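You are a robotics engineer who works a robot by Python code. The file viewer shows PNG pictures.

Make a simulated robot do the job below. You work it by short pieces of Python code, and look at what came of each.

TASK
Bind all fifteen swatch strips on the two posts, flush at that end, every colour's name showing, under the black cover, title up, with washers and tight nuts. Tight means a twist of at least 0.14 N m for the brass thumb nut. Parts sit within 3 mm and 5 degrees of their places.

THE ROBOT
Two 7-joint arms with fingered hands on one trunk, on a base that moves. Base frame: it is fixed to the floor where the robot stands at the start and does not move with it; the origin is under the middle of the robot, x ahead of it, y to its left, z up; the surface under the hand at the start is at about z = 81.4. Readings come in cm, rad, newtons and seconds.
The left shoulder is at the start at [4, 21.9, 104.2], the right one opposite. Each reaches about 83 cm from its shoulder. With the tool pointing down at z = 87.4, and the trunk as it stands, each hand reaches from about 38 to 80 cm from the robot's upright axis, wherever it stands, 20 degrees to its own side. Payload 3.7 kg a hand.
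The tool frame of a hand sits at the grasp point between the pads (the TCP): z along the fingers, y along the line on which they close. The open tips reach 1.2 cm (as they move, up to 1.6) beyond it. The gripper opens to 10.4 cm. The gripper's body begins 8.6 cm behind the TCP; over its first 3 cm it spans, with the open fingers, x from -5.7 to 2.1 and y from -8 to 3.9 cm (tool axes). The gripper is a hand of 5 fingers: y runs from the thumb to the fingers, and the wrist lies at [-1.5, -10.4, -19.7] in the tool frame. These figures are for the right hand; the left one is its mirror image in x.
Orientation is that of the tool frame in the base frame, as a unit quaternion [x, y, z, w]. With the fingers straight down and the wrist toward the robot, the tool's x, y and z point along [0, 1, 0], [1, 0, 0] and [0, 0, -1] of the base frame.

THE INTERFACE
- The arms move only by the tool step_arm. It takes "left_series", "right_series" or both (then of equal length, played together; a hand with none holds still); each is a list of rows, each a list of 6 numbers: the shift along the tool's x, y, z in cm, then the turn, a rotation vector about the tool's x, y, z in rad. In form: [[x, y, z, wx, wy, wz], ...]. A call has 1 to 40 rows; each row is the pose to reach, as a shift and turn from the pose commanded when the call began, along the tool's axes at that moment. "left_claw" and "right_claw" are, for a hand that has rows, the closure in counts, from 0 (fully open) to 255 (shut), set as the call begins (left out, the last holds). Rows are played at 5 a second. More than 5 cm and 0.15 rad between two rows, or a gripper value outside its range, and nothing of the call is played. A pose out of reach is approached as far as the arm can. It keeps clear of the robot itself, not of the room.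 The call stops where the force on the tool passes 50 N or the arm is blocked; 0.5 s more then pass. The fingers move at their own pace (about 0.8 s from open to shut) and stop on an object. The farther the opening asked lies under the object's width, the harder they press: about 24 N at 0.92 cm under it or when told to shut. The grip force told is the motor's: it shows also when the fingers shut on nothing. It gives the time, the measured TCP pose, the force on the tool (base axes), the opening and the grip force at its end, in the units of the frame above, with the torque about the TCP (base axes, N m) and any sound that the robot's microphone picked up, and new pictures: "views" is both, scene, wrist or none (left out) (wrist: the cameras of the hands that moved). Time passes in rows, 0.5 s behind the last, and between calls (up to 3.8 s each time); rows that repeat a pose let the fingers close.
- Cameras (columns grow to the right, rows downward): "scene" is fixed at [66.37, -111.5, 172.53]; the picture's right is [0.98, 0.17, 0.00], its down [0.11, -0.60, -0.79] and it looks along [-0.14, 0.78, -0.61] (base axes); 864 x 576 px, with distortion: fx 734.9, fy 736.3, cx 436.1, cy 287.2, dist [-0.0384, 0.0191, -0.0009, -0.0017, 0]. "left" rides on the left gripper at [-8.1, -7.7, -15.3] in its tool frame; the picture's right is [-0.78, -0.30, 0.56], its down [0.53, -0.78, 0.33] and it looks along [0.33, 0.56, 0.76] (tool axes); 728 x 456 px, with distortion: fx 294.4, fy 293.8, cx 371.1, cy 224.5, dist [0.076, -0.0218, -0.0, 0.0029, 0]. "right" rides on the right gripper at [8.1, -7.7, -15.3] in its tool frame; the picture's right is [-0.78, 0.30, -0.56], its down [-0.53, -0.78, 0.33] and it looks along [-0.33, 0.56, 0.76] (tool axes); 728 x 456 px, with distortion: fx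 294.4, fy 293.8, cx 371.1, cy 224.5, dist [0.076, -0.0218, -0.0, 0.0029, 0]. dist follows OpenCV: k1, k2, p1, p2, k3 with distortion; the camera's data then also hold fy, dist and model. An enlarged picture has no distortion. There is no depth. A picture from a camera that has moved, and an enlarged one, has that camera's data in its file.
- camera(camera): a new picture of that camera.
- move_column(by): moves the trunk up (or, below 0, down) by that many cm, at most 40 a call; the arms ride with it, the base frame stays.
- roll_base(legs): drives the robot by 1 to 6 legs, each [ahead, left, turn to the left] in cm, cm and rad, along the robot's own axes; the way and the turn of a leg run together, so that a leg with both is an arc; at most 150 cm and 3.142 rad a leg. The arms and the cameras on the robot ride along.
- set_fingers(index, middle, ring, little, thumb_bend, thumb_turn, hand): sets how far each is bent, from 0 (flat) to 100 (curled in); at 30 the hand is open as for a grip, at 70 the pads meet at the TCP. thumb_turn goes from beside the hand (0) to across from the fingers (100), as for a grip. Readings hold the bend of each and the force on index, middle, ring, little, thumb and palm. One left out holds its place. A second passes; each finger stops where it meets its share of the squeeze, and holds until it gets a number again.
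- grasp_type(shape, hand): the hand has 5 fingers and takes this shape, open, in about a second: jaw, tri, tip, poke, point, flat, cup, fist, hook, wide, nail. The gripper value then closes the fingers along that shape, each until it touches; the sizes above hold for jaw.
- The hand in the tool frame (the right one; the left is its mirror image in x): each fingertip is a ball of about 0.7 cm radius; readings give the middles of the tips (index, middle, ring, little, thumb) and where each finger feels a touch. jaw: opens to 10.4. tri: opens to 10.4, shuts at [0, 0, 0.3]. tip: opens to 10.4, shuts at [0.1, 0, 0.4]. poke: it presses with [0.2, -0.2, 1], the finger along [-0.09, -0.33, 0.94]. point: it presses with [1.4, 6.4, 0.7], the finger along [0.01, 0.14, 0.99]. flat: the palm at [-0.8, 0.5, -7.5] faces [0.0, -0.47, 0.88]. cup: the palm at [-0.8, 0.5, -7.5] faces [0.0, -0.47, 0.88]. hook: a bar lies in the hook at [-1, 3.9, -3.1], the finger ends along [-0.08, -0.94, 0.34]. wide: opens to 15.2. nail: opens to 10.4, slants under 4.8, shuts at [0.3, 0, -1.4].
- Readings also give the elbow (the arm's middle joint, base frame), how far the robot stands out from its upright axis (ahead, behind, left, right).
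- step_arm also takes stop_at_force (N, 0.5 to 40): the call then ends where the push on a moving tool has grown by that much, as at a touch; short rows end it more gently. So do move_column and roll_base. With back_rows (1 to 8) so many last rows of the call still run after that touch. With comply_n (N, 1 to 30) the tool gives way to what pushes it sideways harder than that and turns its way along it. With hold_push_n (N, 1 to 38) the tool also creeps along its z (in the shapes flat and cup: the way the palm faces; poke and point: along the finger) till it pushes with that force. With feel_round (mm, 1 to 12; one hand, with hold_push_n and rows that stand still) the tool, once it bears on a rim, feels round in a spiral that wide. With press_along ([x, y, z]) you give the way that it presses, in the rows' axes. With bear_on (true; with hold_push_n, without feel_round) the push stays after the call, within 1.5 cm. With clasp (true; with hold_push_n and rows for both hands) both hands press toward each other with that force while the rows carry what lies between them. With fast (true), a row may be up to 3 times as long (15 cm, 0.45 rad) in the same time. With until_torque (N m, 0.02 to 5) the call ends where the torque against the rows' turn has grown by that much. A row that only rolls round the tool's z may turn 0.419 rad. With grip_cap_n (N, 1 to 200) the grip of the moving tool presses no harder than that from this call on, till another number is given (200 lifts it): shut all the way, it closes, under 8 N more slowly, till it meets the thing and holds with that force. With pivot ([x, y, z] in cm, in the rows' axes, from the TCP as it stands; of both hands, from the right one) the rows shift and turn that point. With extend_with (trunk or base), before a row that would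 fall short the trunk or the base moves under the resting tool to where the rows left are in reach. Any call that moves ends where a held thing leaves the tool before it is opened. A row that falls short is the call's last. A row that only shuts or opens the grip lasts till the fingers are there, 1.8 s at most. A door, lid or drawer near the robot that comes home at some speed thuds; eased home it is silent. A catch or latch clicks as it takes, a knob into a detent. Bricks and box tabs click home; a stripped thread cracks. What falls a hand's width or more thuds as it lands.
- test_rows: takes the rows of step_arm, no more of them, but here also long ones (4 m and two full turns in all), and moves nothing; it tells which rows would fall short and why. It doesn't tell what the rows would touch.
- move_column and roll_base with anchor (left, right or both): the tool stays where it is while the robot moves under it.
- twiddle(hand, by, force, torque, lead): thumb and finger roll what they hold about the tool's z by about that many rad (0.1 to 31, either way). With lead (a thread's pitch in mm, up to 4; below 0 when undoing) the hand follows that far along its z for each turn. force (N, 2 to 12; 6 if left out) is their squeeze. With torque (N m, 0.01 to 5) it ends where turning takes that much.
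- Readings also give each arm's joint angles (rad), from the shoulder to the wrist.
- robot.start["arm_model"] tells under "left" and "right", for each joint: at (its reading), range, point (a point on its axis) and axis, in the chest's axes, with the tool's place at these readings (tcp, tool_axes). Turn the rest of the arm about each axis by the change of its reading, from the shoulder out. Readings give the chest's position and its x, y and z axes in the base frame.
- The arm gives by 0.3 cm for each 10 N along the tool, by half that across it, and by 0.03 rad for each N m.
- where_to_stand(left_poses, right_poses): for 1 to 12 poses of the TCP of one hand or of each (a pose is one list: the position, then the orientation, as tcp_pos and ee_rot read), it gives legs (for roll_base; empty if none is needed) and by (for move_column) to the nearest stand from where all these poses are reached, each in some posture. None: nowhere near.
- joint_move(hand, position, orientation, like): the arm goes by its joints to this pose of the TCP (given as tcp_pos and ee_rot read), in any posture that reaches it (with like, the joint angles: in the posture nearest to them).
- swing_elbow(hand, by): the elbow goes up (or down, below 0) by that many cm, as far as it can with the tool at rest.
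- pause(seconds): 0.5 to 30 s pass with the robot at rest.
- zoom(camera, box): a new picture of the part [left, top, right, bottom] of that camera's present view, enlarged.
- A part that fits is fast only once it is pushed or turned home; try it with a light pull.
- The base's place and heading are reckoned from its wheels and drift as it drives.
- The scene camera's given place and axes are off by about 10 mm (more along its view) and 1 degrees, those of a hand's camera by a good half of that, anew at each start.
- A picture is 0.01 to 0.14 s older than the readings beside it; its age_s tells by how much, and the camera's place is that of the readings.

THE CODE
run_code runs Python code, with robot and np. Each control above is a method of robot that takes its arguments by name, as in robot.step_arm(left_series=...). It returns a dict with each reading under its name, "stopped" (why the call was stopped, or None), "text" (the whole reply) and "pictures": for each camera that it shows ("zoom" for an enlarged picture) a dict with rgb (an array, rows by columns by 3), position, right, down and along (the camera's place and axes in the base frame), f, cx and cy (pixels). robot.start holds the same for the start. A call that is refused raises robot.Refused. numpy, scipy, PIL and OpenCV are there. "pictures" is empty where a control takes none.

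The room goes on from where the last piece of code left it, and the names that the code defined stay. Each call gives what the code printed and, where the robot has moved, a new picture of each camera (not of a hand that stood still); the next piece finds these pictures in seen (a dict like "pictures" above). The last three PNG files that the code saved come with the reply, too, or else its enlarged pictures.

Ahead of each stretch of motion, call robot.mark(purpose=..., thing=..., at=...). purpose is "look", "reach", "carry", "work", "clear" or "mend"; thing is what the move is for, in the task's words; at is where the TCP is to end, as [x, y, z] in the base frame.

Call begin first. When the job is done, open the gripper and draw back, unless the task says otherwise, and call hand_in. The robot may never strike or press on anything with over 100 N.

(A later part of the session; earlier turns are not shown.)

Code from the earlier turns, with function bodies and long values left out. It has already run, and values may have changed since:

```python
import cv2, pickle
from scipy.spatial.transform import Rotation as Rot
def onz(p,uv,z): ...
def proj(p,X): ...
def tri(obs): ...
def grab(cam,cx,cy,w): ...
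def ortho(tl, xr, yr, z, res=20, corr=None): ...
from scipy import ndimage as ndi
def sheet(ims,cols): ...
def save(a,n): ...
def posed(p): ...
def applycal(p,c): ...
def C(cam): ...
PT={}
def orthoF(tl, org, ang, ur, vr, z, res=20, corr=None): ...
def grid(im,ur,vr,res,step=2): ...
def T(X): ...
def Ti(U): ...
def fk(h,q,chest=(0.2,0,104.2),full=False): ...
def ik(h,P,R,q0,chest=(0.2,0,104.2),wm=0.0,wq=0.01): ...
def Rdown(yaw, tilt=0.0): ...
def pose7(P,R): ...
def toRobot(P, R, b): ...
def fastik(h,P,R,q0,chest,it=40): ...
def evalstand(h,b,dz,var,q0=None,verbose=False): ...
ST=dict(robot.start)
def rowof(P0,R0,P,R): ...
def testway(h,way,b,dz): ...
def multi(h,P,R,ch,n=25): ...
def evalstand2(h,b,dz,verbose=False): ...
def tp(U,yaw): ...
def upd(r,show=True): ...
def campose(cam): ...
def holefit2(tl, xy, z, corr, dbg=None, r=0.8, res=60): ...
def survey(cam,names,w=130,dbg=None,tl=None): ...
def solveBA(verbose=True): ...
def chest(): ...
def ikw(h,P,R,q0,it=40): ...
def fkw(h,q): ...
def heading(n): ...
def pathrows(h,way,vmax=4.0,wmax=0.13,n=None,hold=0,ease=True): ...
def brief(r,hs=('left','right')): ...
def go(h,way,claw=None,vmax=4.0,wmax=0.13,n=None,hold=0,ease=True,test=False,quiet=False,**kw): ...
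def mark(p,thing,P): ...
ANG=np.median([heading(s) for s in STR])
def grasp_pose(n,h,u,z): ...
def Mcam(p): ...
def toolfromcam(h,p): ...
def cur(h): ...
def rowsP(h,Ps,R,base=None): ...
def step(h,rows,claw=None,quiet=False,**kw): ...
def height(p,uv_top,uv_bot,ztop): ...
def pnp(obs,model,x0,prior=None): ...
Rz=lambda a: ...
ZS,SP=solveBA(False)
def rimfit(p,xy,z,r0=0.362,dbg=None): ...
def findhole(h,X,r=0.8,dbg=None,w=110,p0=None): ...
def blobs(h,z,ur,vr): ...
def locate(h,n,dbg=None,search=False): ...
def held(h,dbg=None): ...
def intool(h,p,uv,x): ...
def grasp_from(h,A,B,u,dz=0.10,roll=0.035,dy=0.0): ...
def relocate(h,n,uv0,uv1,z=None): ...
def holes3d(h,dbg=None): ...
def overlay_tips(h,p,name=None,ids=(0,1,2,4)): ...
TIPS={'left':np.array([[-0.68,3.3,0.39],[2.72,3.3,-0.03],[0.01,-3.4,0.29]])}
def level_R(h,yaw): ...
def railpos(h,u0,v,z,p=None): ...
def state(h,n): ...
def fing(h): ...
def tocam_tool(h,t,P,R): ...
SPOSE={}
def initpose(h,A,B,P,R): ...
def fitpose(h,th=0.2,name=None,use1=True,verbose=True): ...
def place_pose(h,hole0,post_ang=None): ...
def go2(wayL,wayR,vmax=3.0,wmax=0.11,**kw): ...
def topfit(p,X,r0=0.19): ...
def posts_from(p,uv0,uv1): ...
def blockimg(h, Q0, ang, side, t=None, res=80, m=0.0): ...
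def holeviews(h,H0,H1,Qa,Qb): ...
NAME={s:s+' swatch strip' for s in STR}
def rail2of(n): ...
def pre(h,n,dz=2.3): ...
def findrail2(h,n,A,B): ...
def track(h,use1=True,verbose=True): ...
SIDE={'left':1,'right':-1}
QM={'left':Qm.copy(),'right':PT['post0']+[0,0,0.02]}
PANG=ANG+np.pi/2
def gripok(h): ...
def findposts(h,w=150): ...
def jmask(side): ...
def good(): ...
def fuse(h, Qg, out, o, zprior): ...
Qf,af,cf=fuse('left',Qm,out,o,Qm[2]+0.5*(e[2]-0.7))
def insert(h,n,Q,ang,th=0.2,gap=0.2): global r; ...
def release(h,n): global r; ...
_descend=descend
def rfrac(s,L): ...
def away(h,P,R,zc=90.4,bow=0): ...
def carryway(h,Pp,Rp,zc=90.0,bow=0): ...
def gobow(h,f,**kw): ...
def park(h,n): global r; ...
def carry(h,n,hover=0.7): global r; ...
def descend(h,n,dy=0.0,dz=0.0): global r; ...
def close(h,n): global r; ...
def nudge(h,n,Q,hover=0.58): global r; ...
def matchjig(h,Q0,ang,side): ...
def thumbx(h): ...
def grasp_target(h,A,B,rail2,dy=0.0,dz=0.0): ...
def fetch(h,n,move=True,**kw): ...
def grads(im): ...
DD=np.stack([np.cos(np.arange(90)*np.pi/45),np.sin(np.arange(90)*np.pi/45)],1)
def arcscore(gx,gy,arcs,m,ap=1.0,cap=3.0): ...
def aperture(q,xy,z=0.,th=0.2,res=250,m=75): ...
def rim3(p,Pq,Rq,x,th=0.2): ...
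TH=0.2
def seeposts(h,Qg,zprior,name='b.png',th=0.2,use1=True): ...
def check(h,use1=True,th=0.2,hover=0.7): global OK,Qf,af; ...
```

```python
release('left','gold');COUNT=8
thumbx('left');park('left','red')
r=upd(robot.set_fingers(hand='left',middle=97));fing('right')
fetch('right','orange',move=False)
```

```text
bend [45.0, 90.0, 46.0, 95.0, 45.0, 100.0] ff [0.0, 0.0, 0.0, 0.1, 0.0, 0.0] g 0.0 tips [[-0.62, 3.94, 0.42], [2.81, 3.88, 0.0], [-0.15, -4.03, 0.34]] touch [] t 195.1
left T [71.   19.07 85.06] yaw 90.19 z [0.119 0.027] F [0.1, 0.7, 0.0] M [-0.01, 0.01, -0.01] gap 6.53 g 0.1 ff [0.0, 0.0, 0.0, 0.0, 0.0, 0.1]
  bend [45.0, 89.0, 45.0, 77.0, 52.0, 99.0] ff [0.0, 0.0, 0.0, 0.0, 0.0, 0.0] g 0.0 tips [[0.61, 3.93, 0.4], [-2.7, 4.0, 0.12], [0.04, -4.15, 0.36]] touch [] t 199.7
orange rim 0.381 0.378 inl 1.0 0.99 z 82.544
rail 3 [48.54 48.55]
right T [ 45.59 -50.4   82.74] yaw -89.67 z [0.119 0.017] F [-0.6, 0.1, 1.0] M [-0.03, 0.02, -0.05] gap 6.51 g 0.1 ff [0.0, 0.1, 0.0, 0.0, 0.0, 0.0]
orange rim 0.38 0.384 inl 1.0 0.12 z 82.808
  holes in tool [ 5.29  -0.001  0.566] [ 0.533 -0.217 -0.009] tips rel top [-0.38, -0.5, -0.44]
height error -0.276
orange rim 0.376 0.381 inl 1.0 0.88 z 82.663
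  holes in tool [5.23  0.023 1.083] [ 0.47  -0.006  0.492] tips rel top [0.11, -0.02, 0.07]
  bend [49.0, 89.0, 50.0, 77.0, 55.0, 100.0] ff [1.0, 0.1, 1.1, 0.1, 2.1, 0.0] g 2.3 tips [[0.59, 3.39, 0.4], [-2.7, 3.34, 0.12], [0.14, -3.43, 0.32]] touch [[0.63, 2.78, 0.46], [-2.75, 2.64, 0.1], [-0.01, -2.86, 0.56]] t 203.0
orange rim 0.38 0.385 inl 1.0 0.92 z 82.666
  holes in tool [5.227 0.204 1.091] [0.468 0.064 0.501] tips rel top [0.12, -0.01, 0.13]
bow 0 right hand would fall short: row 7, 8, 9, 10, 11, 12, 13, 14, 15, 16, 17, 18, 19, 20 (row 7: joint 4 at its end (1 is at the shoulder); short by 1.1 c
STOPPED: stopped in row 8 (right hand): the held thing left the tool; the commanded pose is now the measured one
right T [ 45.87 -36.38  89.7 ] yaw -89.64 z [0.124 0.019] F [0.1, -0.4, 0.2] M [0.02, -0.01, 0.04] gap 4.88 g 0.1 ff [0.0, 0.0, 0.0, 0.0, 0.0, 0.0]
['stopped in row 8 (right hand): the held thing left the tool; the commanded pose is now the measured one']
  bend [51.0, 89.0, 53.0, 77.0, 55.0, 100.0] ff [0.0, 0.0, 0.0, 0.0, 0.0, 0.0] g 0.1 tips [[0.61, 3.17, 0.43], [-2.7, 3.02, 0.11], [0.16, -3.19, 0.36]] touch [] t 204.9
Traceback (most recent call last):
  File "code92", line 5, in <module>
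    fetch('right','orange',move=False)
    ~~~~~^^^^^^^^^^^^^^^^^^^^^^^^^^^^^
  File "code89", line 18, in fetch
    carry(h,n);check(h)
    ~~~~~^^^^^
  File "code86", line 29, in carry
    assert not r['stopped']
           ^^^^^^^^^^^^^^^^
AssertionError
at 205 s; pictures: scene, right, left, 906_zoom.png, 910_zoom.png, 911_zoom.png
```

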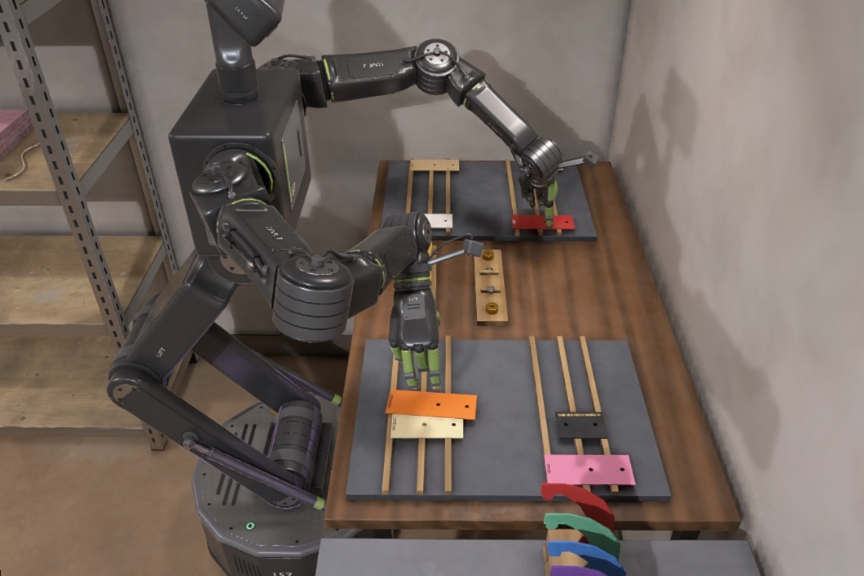

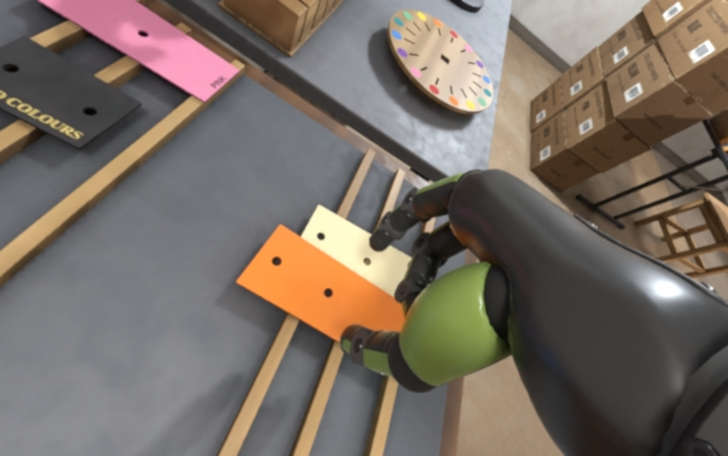

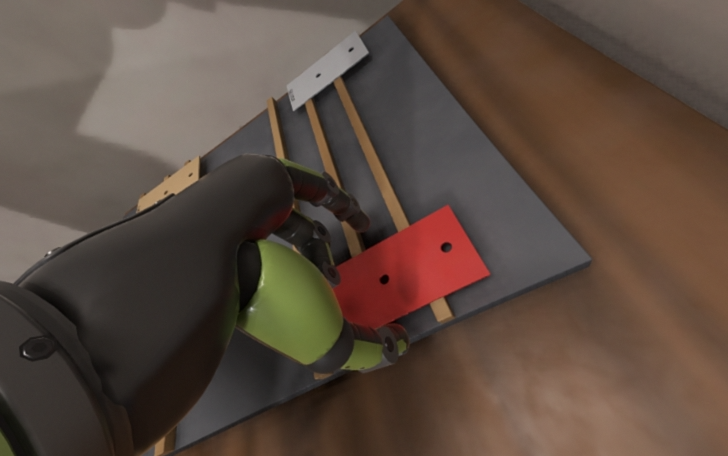

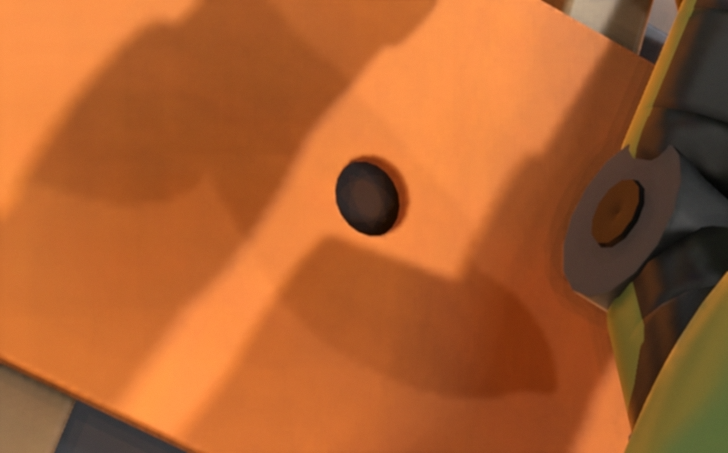

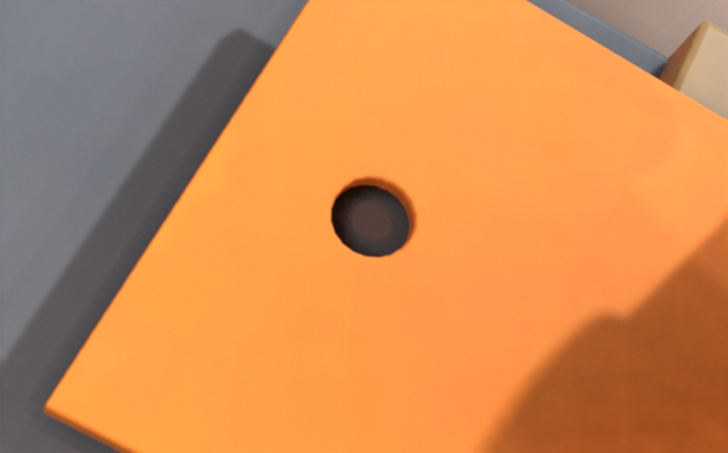

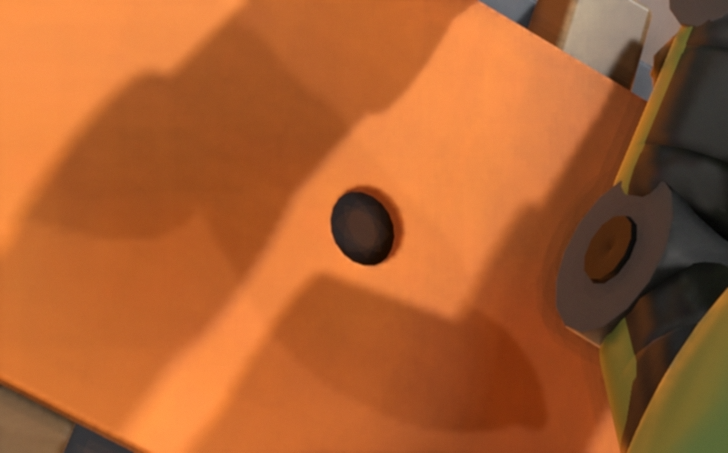

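```python
def findhole(h,X,r=0.8,dbg=None,w=110,p0=None):
    q=C(h)(p0 or campose(h));t=C(h)(grab(h,*proj(q,X),w))
    xa,sc=aperture(t,X[:2],X[2],th=TH,m=110)
    xy,rad,inl=rimfit(t,xa,X[2],r0=0.376,dbg=dbg)
    if inl<0.8 or np.linalg.norm(xy-xa)>0.03:
        print('   aperture used',round(sc),round(inl,2));xy,rad,inl=xa,0.378,(0.7 if sc>170 else 0.)
    assert inl>0,'hole not found'
    d=np.r_[xy,X[2]]-t['position']
    return t,d/np.linalg.norm(d),rad,inl
relocate('right','orange',(277,261),(328,293),82.7);relocate('right','cream',(321,237),(367,261),82.6)
dbg=[]
for n in ['orange','cream']:
    A,B=locate('right',n,dbg);PT[n+'0'],PT[n+'1']=A,B;print(T(A),T(B),np.degrees(heading(n)-ANG))
t=C('right')(grab('right',330,270,240))
save(grid(orthoF([t],(0,0),ANG,(36,56),(-47,-30),82.6,40),(36,56),(-47,-30),40,1),'a.png')
save(grab('scene',432,415,120)['rgb'],'b.png');save(sheet(dbg,4),'c.png')
```

```text
orange rim 0.383 0.388 inl 1.0 1.0 z 82.685
[ 51.657 -37.7    82.685] [ 46.878 -37.285  82.685] -4.96547342241081
cream rim 0.385 0.385 inl 1.0 1.0 z 82.516
[ 49.432 -41.571  82.516] [ 44.635 -41.568  82.516] -0.03341882543108612
at 205 s; pictures: a.png, b.png, c.png
```

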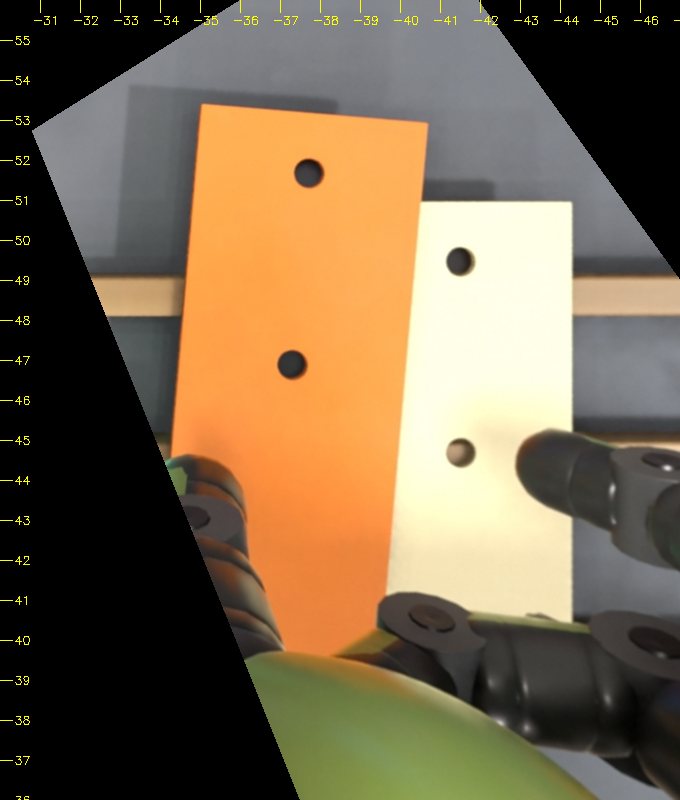

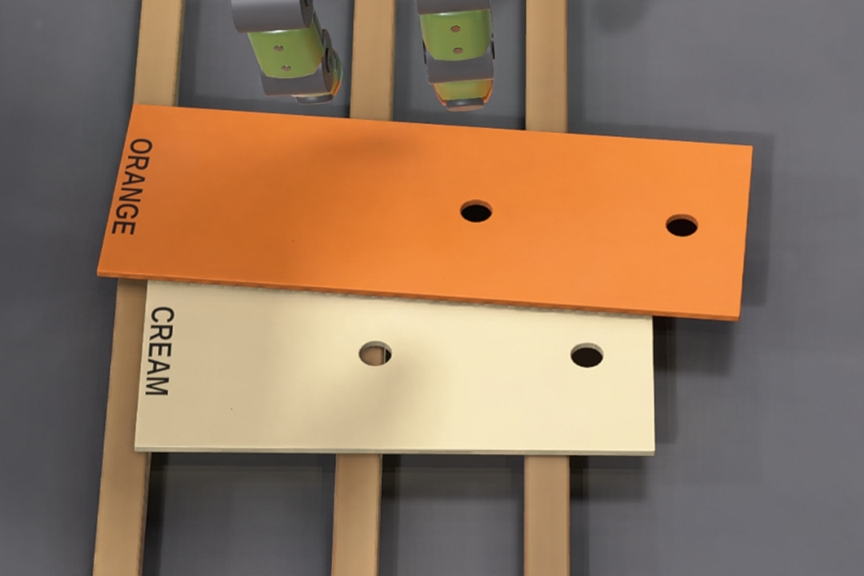

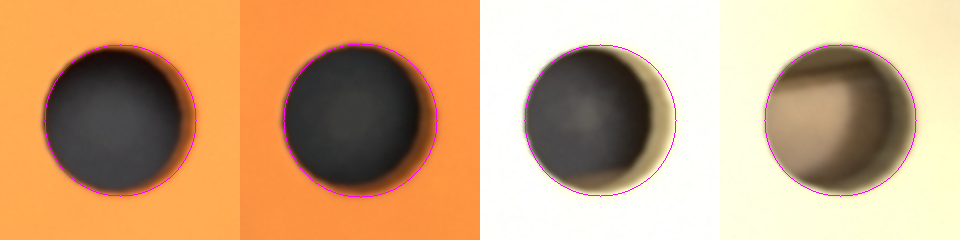

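```python
A,B=PT['orange0'],PT['orange1'];hd=heading('orange');ex=np.array([np.cos(hd),np.sin(hd),0])
ti=np.array([0.6,3.3,0.41]);tt=np.array([0.14,-3.4,0.32]);tr=np.array([-2.7,4.0,0.08])
R=Rdown(hd-np.pi/2-np.arctan2(0.46,6.7))@Rot.from_rotvec([0,-0.21,0]).as_matrix()@Rot.from_rotvec([-0.045,0,0]).as_matrix()
mid=A+ex*0.55;mid[2]=A[2]-0.17
P=mid-R@((ti+tt)/2)
for t in (ti,tt,tr): print(T(P+R@t))
mark('mend',NAME['orange'],P)
r=upd(robot.set_fingers(hand='right',index=45,ring=45,thumb_bend=45));fing('right')
r=go('right',[(P+[0,0,2.3],R)],vmax=2.5,test=True);fing('right')
dbg=[];A,B=locate('right','orange',dbg);print(T(A),T(B))
save(overlay_tips('right',grab('right',360,280,260)),'a.png')
```

```text
[ 51.932 -41.094  82.571]
[ 52.479 -34.401  82.46 ]
[ 48.712 -41.283  83.612]
  bend [45.0, 89.0, 47.0, 77.0, 52.0, 99.0] ff [0.0, 0.0, 0.0, 0.0, 0.0, 0.1] g 0.1 tips [[0.64, 3.9, 0.39], [-2.69, 3.71, 0.14], [0.18, -3.97, 0.27]] touch [] t 206.2
right T [ 52.2  -37.82  85.09] yaw -98.14 z [-0.208 -0.042] F [0.1, -0.5, 0.7] M [0.01, -0.05, 0.02] gap 6.58 g 0.1 ff [0.1, 0.1, 0.0, 0.1, 0.1, 0.0]
  bend [45.0, 89.0, 45.0, 77.0, 49.0, 99.0] ff [0.1, 0.1, 0.0, 0.1, 0.1, 0.0] g 0.1 tips [[0.64, 3.9, 0.39], [-2.78, 4.01, 0.01], [0.14, -4.2, 0.29]] touch [] t 207.5
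   aperture used 460 0.67
   aperture used 446 0.56
orange rim 0.378 0.378 inl 0.7 0.7 z 82.634
[ 51.634 -37.748  82.634] [ 46.855 -37.33   82.634]
at 208 s; pictures: scene, right, a.png
```

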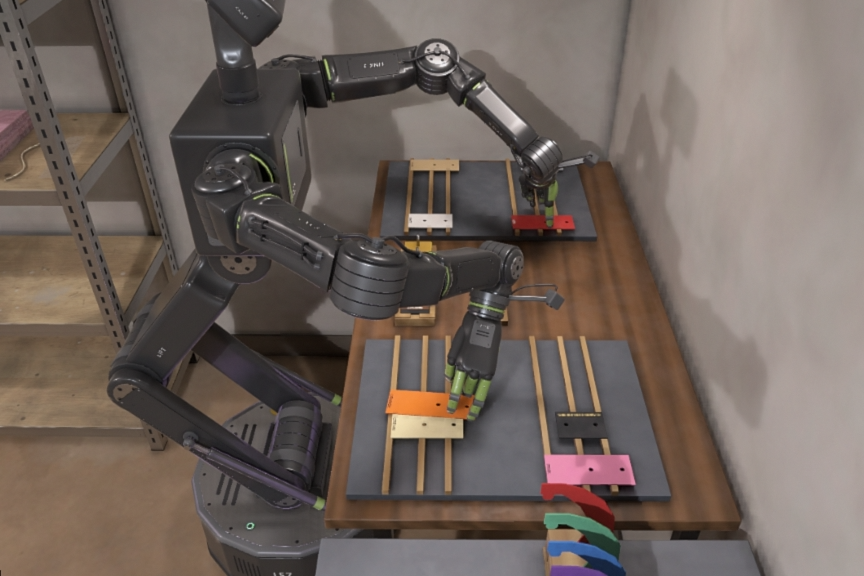

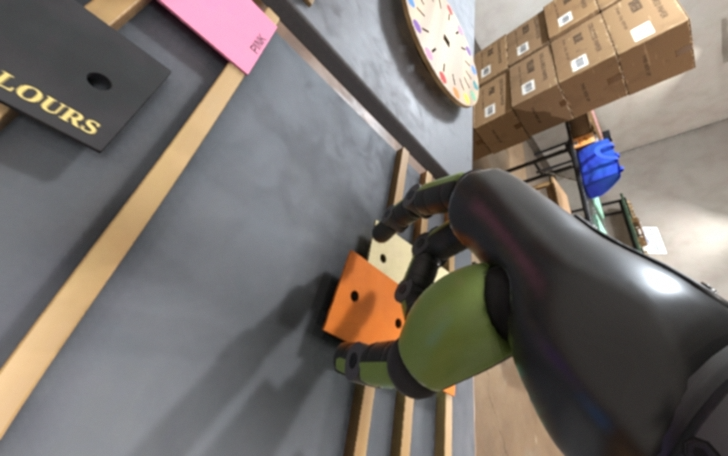

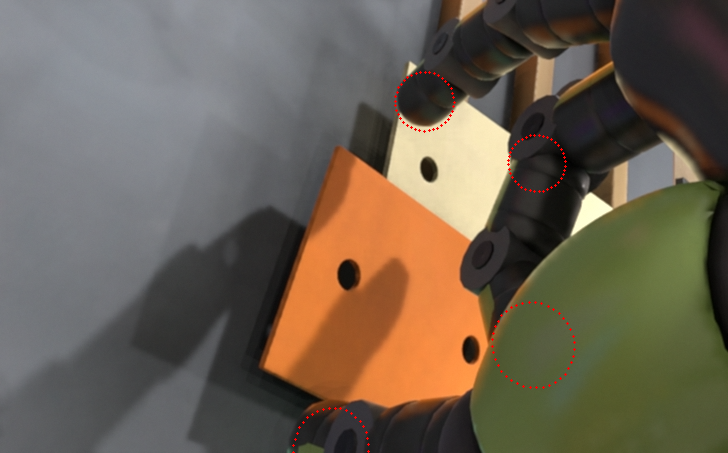

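```python
mid=A+ex*0.6;mid[2]=A[2]-0.15;P=mid-R@((ti+tt)/2)
r=step('right',rowsP('right',[P+[0,0,z] for z in [1.9,1.3,0.8,0.4,0.12,0]],R),stop_at_force=4);fing('right')
assert not r['stopped']
r=upd(robot.set_fingers(hand='right',index=52,thumb_bend=52));fing('right')
f=ST['right_finger forces'];assert f[0]>0.5 and f[4]>0.5
P0,R0=cur('right');R1=Rz(ANG-hd)@R0;P1=P0+Ti([0,4.6,-0.05])
mark('mend',NAME['orange'],P1)
r=go('right',[(P1,R1)],vmax=0.8,wmax=0.03,stop_at_force=5);fing('right')
save(grab('scene',432,405,120)['rgb'],'b.png')
```

```text
right T [ 51.94 -37.88  82.95] yaw -98.57 z [-0.204 -0.049] F [-0.2, -0.4, -0.6] M [-0.03, 0.01, -0.02] gap 6.64 g 0.1 ff [0.0, 0.0, 0.1, 0.0, 0.1, 0.0]
  bend [45.0, 89.0, 45.0, 77.0, 48.0, 99.0] ff [0.0, 0.0, 0.1, 0.0, 0.1, 0.0] g 0.1 tips [[0.64, 3.9, 0.39], [-2.78, 4.01, 0.01], [0.14, -4.2, 0.29]] touch [] t 209.0
  bend [49.0, 89.0, 45.0, 77.0, 55.0, 100.0] ff [1.5, 0.1, 0.0, 0.0, 1.5, 0.0] g 2.1 tips [[0.61, 3.45, 0.45], [-2.78, 4.01, 0.01], [-0.02, -3.38, 0.31]] touch [[0.61, 2.89, 0.41], [0.11, -2.68, 0.25]] t 210.3
right T [ 51.94 -33.13  83.03] yaw -93.58 z [-0.2   -0.065] F [0.7, -0.4, -0.6] M [0.02, -0.03, -0.02] gap 5.34 g 1.1 ff [1.7, 0.0, 0.1, 0.0, 1.6, 0.0]
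  bend [49.0, 89.0, 45.0, 77.0, 55.0, 100.0] ff [1.7, 0.0, 0.1, 0.0, 1.6, 0.0] g 1.1 tips [[0.61, 3.45, 0.45], [-2.78, 4.01, 0.01], [0.1, -3.36, 0.4]] touch [[0.57, 2.9, 0.45], [0.22, -2.65, 0.43]] t 212.6
at 213 s; pictures: scene, right, b.png
```

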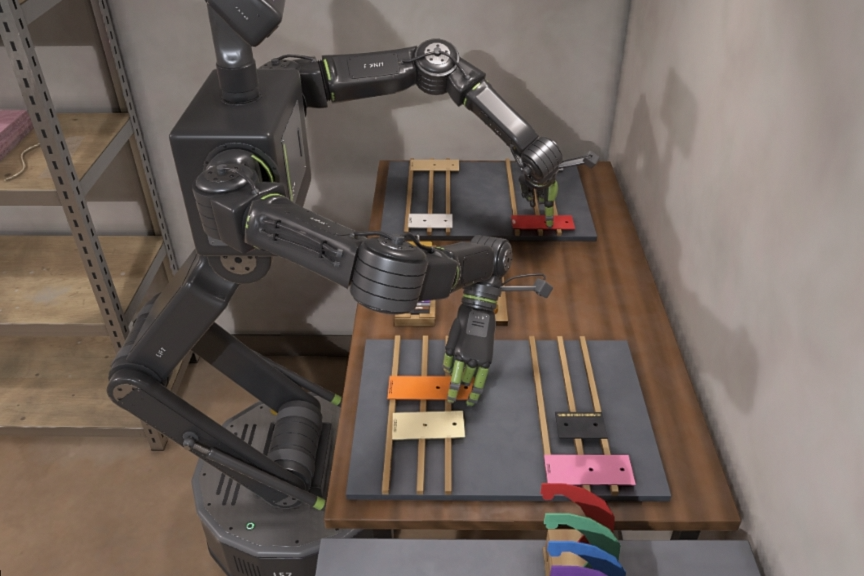

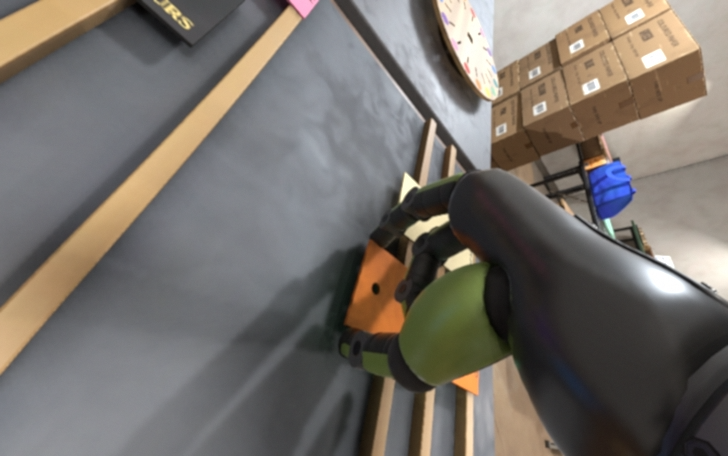

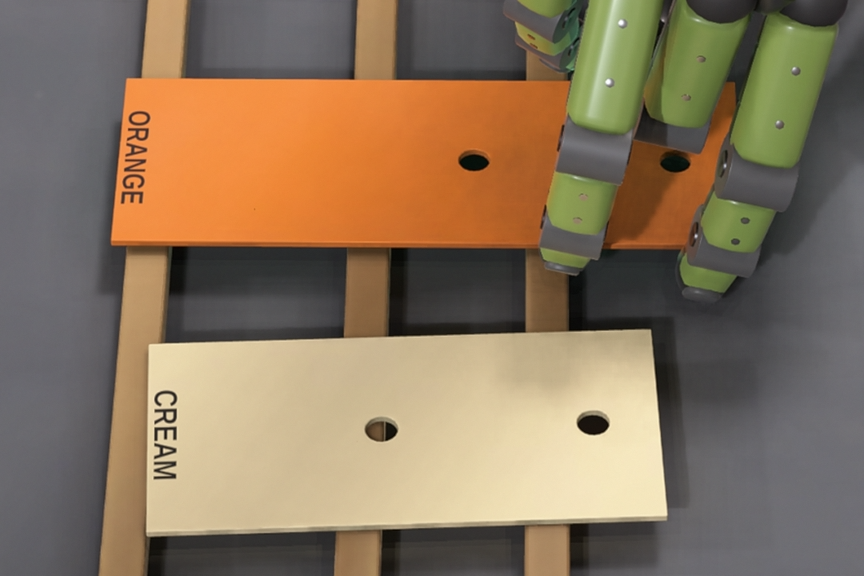

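```python
zs_=C('scene')(grab('scene',432,405,120))
for n,(a,b_) in dict(orange=((675,161),(473,160)),cream=((593,423),(381,430))).items():
    PT[n+'0'],PT[n+'1']=onz(zs_,a,ZS),onz(zs_,b_,ZS);print(n,T(PT[n+'0']),T(PT[n+'1']))
def descend(h,n,dy=0.0,dz=0.0):
    global r
    y=np.abs(np.array(ST[h+'_fingertips'])[[0,2,4],1]);assert (y>3.7).all() and (y<4.35).all(),y
    _descend(h,n,dy=dy,dz=dz)
    for k in range(3):
        P1,R1=cur(h);err=np.mean([(P1+R1@t)[2] for t in TIPS[h]])-PT[n+'0'][2]+0.12-dz;print('height error',round(err,3))
        assert abs(err)<0.24 and abs(PT[n+'0'][2]-ZS)<0.3
        if abs(err)<0.075: return
        r=step(h,rowsP(h,[P1-[0,0,err]],R1,(P1,R1)),quiet=True);state(h,n)
    assert False
r=upd(robot.set_fingers(hand='right',index=45,thumb_bend=45,thumb_turn=99));fing('right')
thumbx('right');Pr,Rr=pre('right','orange');P0,R0=cur('right');mark('mend',NAME['orange'],Pr)
r=go('right',[(P0+[0,0,1.8],R0),(Pr+Ti([1.5,0,0.3]),Rr),(Pr,Rr)],vmax=2.5,test=True)
descend('right','orange');close('right','orange');gripok('right')
```

```text
orange [ 51.662 -33.183  82.603] [ 46.841 -33.195  82.603]
cream [ 49.646 -41.447  82.603] [ 44.854 -41.702  82.603]
  bend [45.0, 89.0, 45.0, 77.0, 49.0, 99.0] ff [0.0, 0.1, 0.0, 0.0, 0.0, 0.0] g 0.1 tips [[0.61, 3.95, 0.32], [-2.78, 4.01, 0.01], [0.05, -4.24, 0.32]] touch [] t 213.5
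right T [ 45.7  -33.27  85.05] yaw -89.92 z [0.12  0.017] F [0.1, -0.9, 0.1] M [0.02, 0.01, 0.02] gap 6.7 g 0.1 ff [0.0, 0.0, 0.0, 0.0, 0.0, 0.0]
   aperture used 622 0.75
orange rim 0.378 0.378 inl 1.0 0.7 z 82.532
rail 3 [48.43 48.43]
right T [ 45.68 -33.31  82.76] yaw -89.89 z [0.128 0.01 ] F [-0.8, -0.7, -0.4] M [0.01, 0.06, 0.0] gap 6.7 g 0.1 ff [0.0, 0.0, 0.1, 0.0, 0.1, 0.1]
orange rim 0.38 0.382 inl 1.0 0.99 z 82.599
  holes in tool [ 5.834 -0.028  0.916] [ 1.076 -0.021  0.301] tips rel top [-0.03, -0.16, -0.2]
height error -0.029
  bend [49.0, 89.0, 50.0, 77.0, 55.0, 100.0] ff [1.2, 0.0, 0.9, 0.0, 2.0, 0.1] g 1.9 tips [[0.64, 3.47, 0.38], [-2.84, 3.38, 0.12], [0.13, -3.43, 0.41]] touch [[0.65, 2.85, 0.41], [-2.76, 2.8, -0.03], [0.11, -2.68, 0.37]] t 218.0
orange rim 0.378 0.382 inl 1.0 0.99 z 82.609
  holes in tool [5.848 0.249 0.929] [1.092 0.136 0.313] tips rel top [-0.09, -0.28, -0.26]
at 218 s; pictures: scene, right, 974_zoom.png, 979_zoom.png, 980_zoom.png
```

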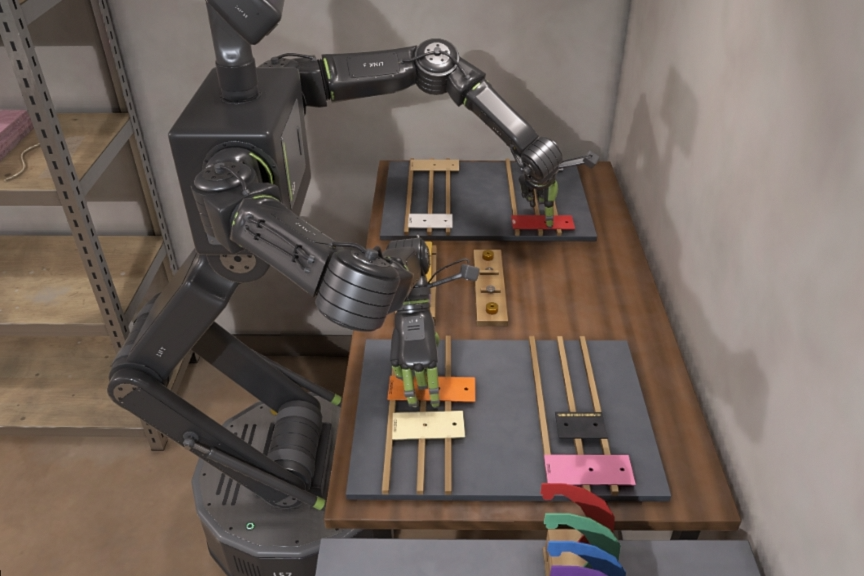

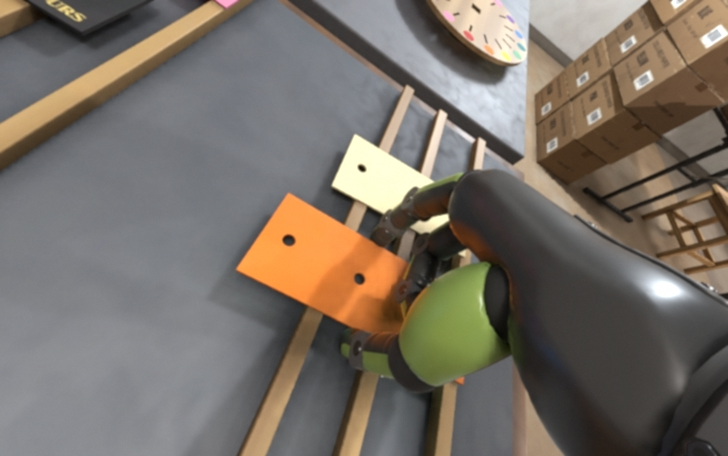

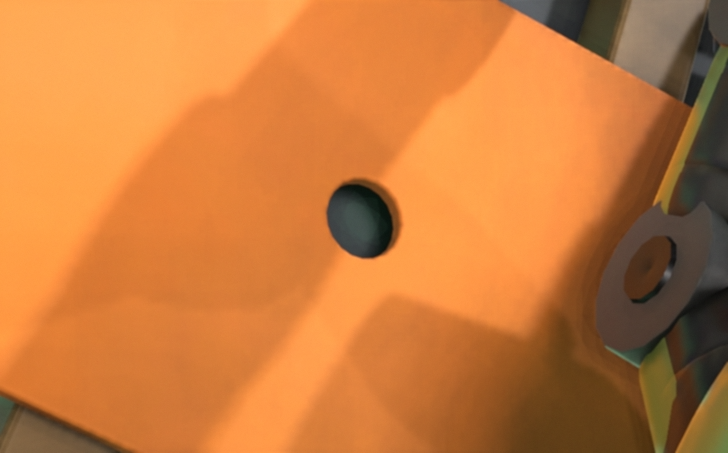

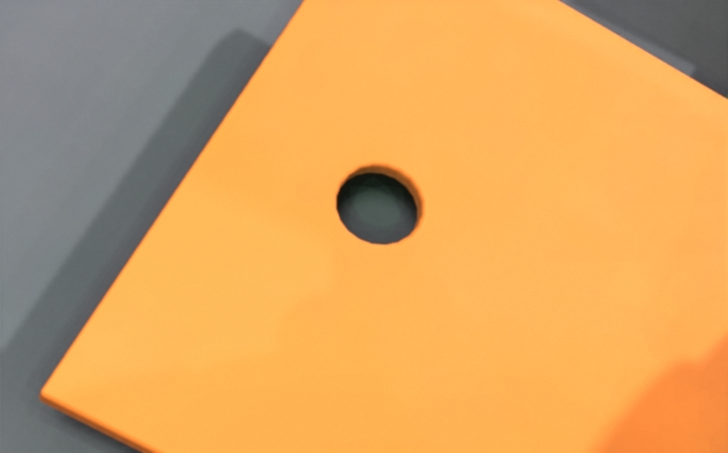

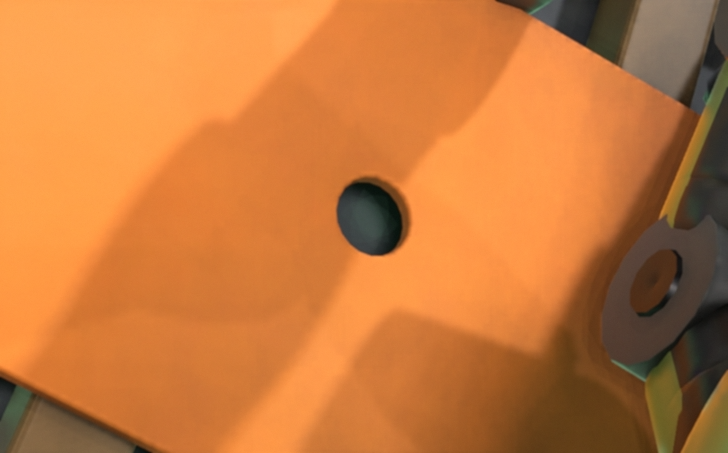

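```python
carry('right','orange');check('right')
```

```text
right T [41.77  1.83 87.69] yaw 1.56 z [-0.023  0.128] F [1.2, -0.2, -0.5] M [-0.01, -0.02, 0.01] gap 5.41 g 2.0 ff [1.0, 0.0, 1.1, 0.0, 2.0, 0.1]
  bend [49.0, 89.0, 51.0, 77.0, 55.0, 100.0] ff [1.0, 0.0, 1.1, 0.0, 2.0, 0.1] g 2.0 tips [[0.6, 3.33, 0.43], [-2.86, 3.34, 0.06], [0.13, -3.43, 0.41]] touch [[0.71, 2.9, 0.41], [-2.75, 2.78, 0.03], [0.14, -2.79, 0.46]] t 222.8
   hole 0 aperture [-0.02  -0.044] 427 rim [-0.025 -0.04 ] 0.377 1.0
   hole -4.797 aperture [-4.813  0.032] 395 rim [-4.808  0.018] 0.395 0.54
track: change [-0.025 -0.038  0.018 -0.001 -0.014] cost 0.6 holes 2
jig match 0.67 shift [ 0.062 -0.     0.   ]
posts: score 513 du 0.016 dv -0.016 dz 0.05 dyaw 0.000
hole0-post [-0.301  0.078  0.593]
OK True
at 223 s; pictures: scene, right, b.png
```

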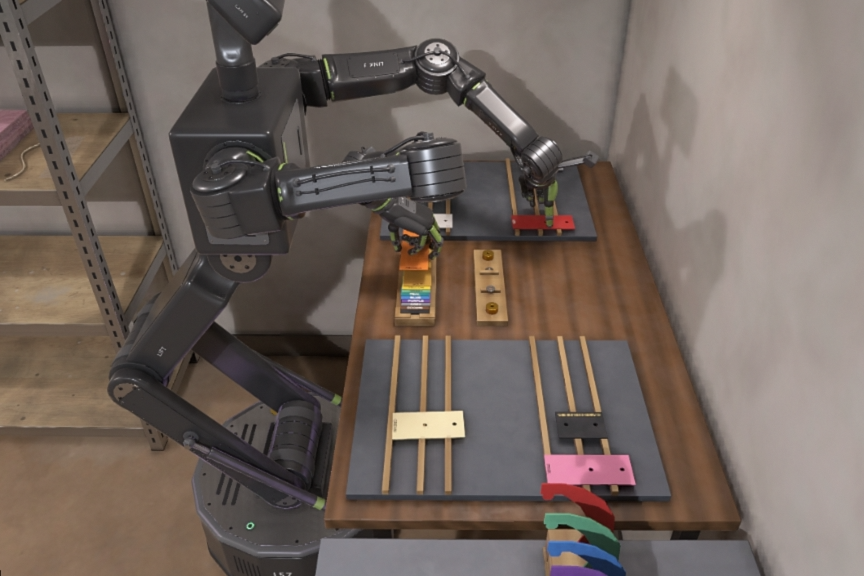

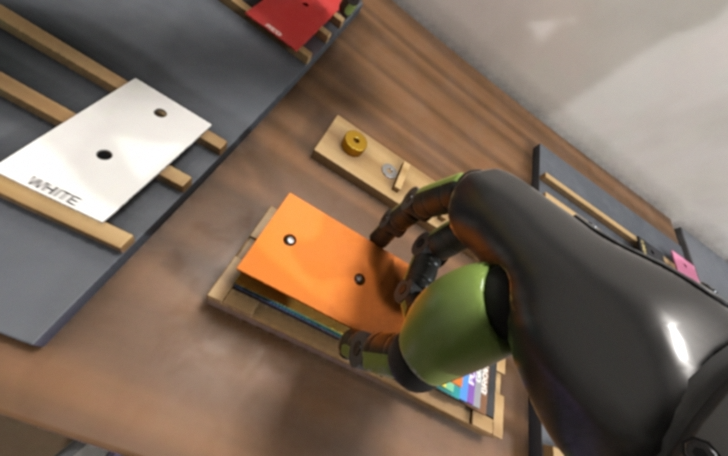

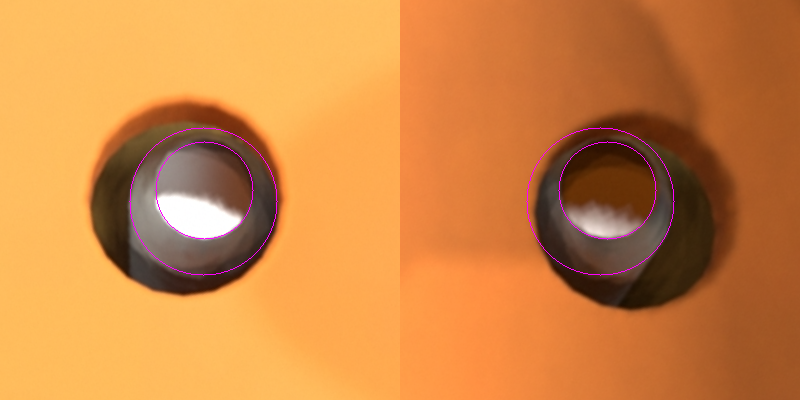

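```python
insert('right','orange',Qf,af)
```

```text
STOPPED: stopped in row 9 (right hand): the held thing left the tool; the commanded pose is now the measured one
right T [42.23  1.86 84.96] yaw 2.21 z [-0.011  0.13 ] F [-0.4, -0.2, -0.4] M [-0.01, 0.03, -0.02] gap 5.06 g 0.0 ff [0.1, 0.1, 0.0, 0.0, 0.0, 0.1]
['stopped in row 9 (right hand): the held thing left the tool; the commanded pose is now the measured one']
  bend [50.0, 89.0, 53.0, 77.0, 55.0, 99.0] ff [0.1, 0.1, 0.0, 0.0, 0.0, 0.1] g 0.0 tips [[0.6, 3.31, 0.4], [-2.61, 2.99, -0.04], [0.27, -3.39, 0.37]] touch [] t 225.3
at 225 s; pictures: scene, right, a.png
```

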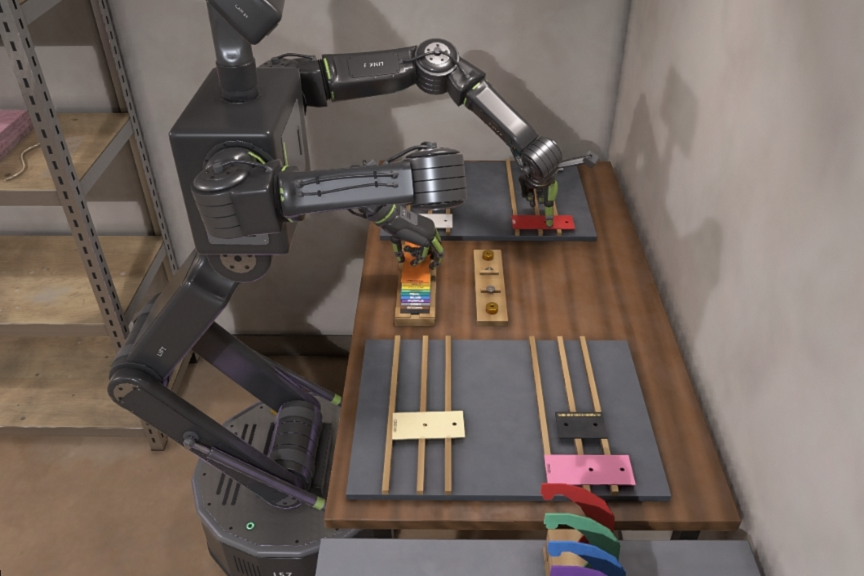

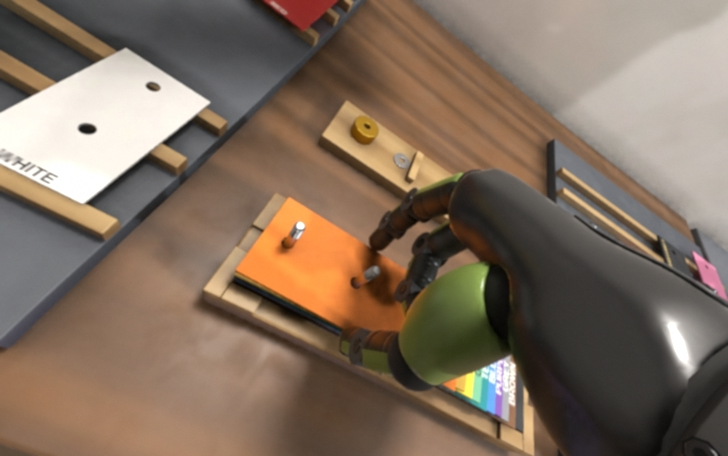

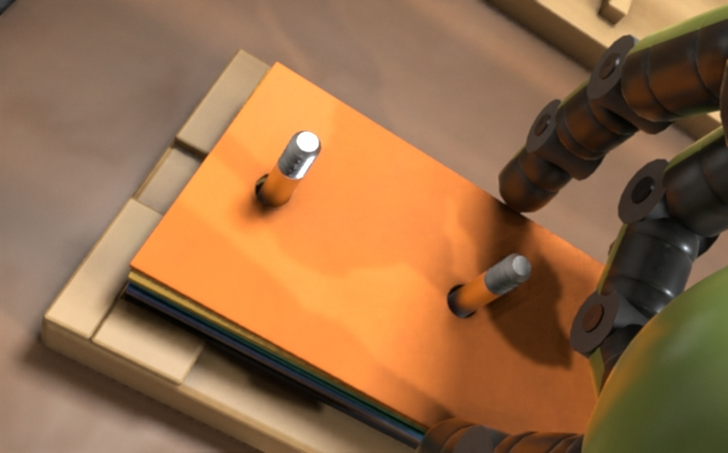

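```python
release('right','orange');COUNT=9
Pr,Rr=pre('right','pink');Pm=Pr+Ti([0,7,4.5]);mark('reach',NAME['pink'],Pr)
r=gobow('right',lambda b:away('right',Pm,Rr,zc=91,bow=b),vmax=4,wmax=0.125);fing('right')
za=grab('right',330,110,330);save(za['rgb'],'a.png')
zb=grab('scene',585,520,160);save(zb['rgb'],'b.png')
```

```text
bend [45.0, 89.0, 46.0, 77.0, 46.0, 99.0] ff [0.0, 0.0, 0.0, 0.1, 0.1, 0.0] g 0.1 tips [[0.64, 3.92, 0.42], [-2.68, 3.85, -0.03], [0.13, -4.29, 0.4]] touch [] t 226.6
right T [ 70.57 -43.53  89.57] yaw -89.48 z [0.125 0.018] F [-0.1, -0.5, -0.1] M [-0.01, 0.01, 0.03] gap 6.75 g 0.1 ff [0.1, 0.1, 0.0, 0.0, 0.0, 0.0]
  bend [45.0, 89.0, 45.0, 77.0, 45.0, 99.0] ff [0.1, 0.1, 0.0, 0.0, 0.0, 0.0] g 0.1 tips [[0.64, 3.92, 0.42], [-2.64, 3.98, -0.02], [0.13, -4.29, 0.4]] touch [] t 231.4
at 231 s; pictures: scene, right, a.png, b.png
```

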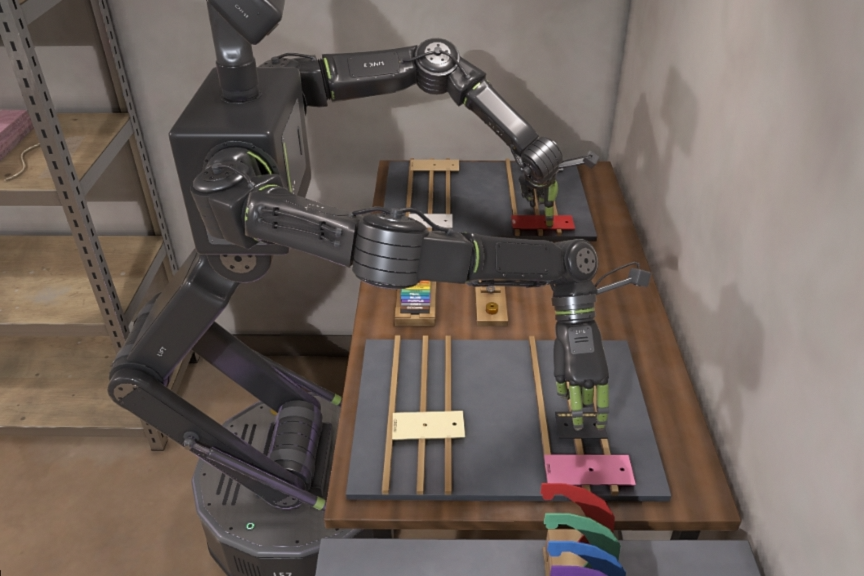

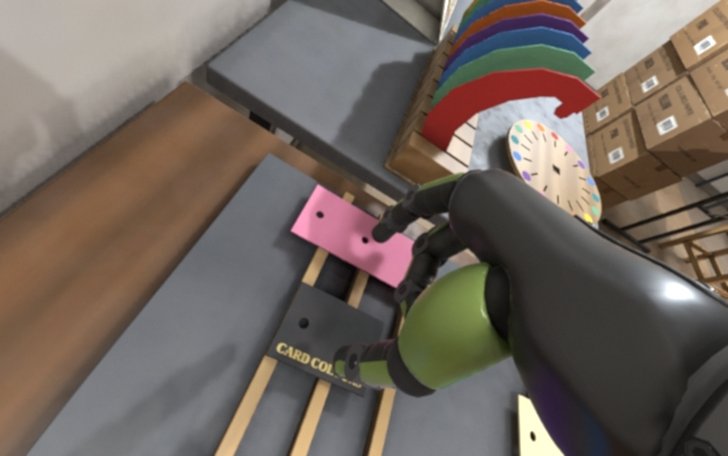

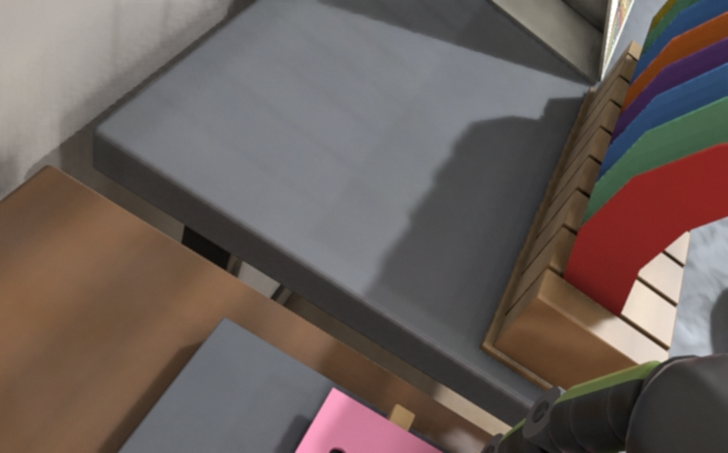

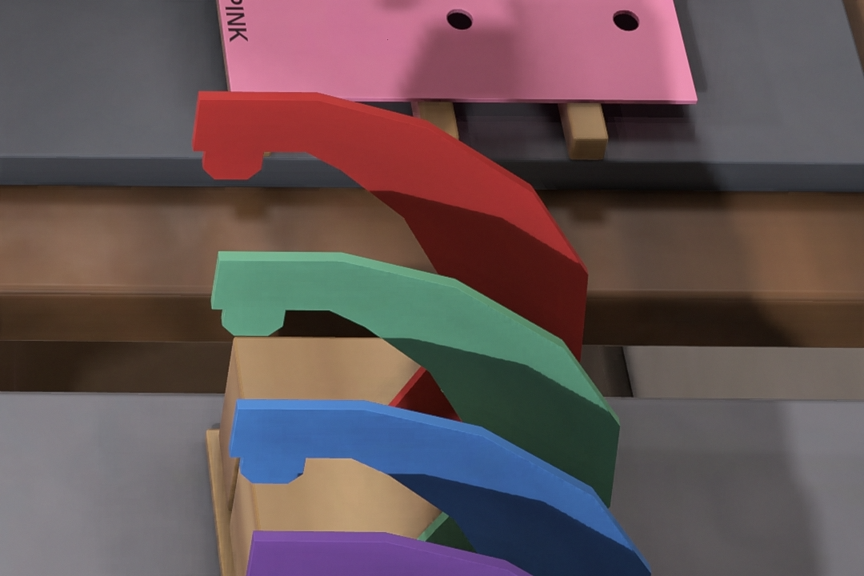

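```python
X,res=tri([(C('scene')(zb),(199,92)),(C('right')(campose('right')),(602,96))]);print('arch tip',T(X),res)
fetch('left','red',move=False)
```

```text
arch tip [ 60.184 -64.839  97.919] [np.float64(0.016756456374625892), np.float64(0.016756456374650085)]
   aperture used 515 0.68
red rim 0.381 0.378 inl 1.0 0.7 z 82.669
rail 3 [73.5  73.49]
left T [70.7  19.39 82.76] yaw 90.16 z [0.12  0.029] F [0.5, -0.3, 0.0] M [-0.03, 0.01, -0.01] gap 6.53 g 0.2 ff [0.0, 0.0, 0.0, 0.0, 0.0, 0.1]
   aperture used 591 0.64
red rim 0.375 0.378 inl 1.0 0.7 z 82.517
  holes in tool [-4.822 -0.033  0.844] [-0.062 -0.01   0.251] tips rel top [-0.06, -0.06, -0.11]
height error 0.055
  bend [49.0, 97.0, 50.0, 95.0, 53.0, 99.0] ff [1.6, 0.0, 1.4, 0.1, 2.8, 0.0] g 3.1 tips [[-0.57, 3.47, 0.36], [2.87, 3.27, 0.03], [-0.19, -3.43, 0.33]] touch [[-0.72, 2.74, 0.33], [2.69, 2.65, -0.01], [-0.19, -2.74, 0.35]] t 234.2
   aperture used 491 0.74
red rim 0.378 0.378 inl 1.0 0.7 z 82.531
  holes in tool [-4.837  0.154  0.848] [-0.079  0.018  0.253] tips rel top [-0.02, -0.12, -0.09]
left T [42.2   2.78 87.89] yaw -181.79 z [-0.02   0.123] F [0.1, -0.4, 0.4] M [-0.05, 0.01, -0.01] gap 5.28 g 2.8 ff [1.6, 0.0, 1.3, 0.0, 3.0, 0.0]
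  bend [49.0, 97.0, 51.0, 95.0, 53.0, 99.0] ff [1.6, 0.0, 1.3, 0.0, 3.0, 0.0] g 2.8 tips [[-0.57, 3.47, 0.36], [2.91, 3.21, 0.01], [-0.19, -3.43, 0.33]] touch [[-0.66, 2.89, 0.42], [2.77, 2.66, -0.03], [-0.22, -2.82, 0.39]] t 238.3
   hole 0 aperture [0.012 0.156] 303 rim [0.007 0.137] 0.378 1.0
   hole -4.797 aperture [-4.789  0.012] 268 rim [-4.789 -0.004] 0.39 0.78
track: change [-0.009  0.008 -0.002 -0.003  0.024] cost 0.8 holes 2
jig match 0.74 shift [0.138 0.025 0.   ]
posts: score 204 du 0.020 dv -0.012 dz -0.05 dyaw 0.000
hole0-post [-0.11   0.214  0.783]
OK True
at 238 s; pictures: scene, left, b.png
```

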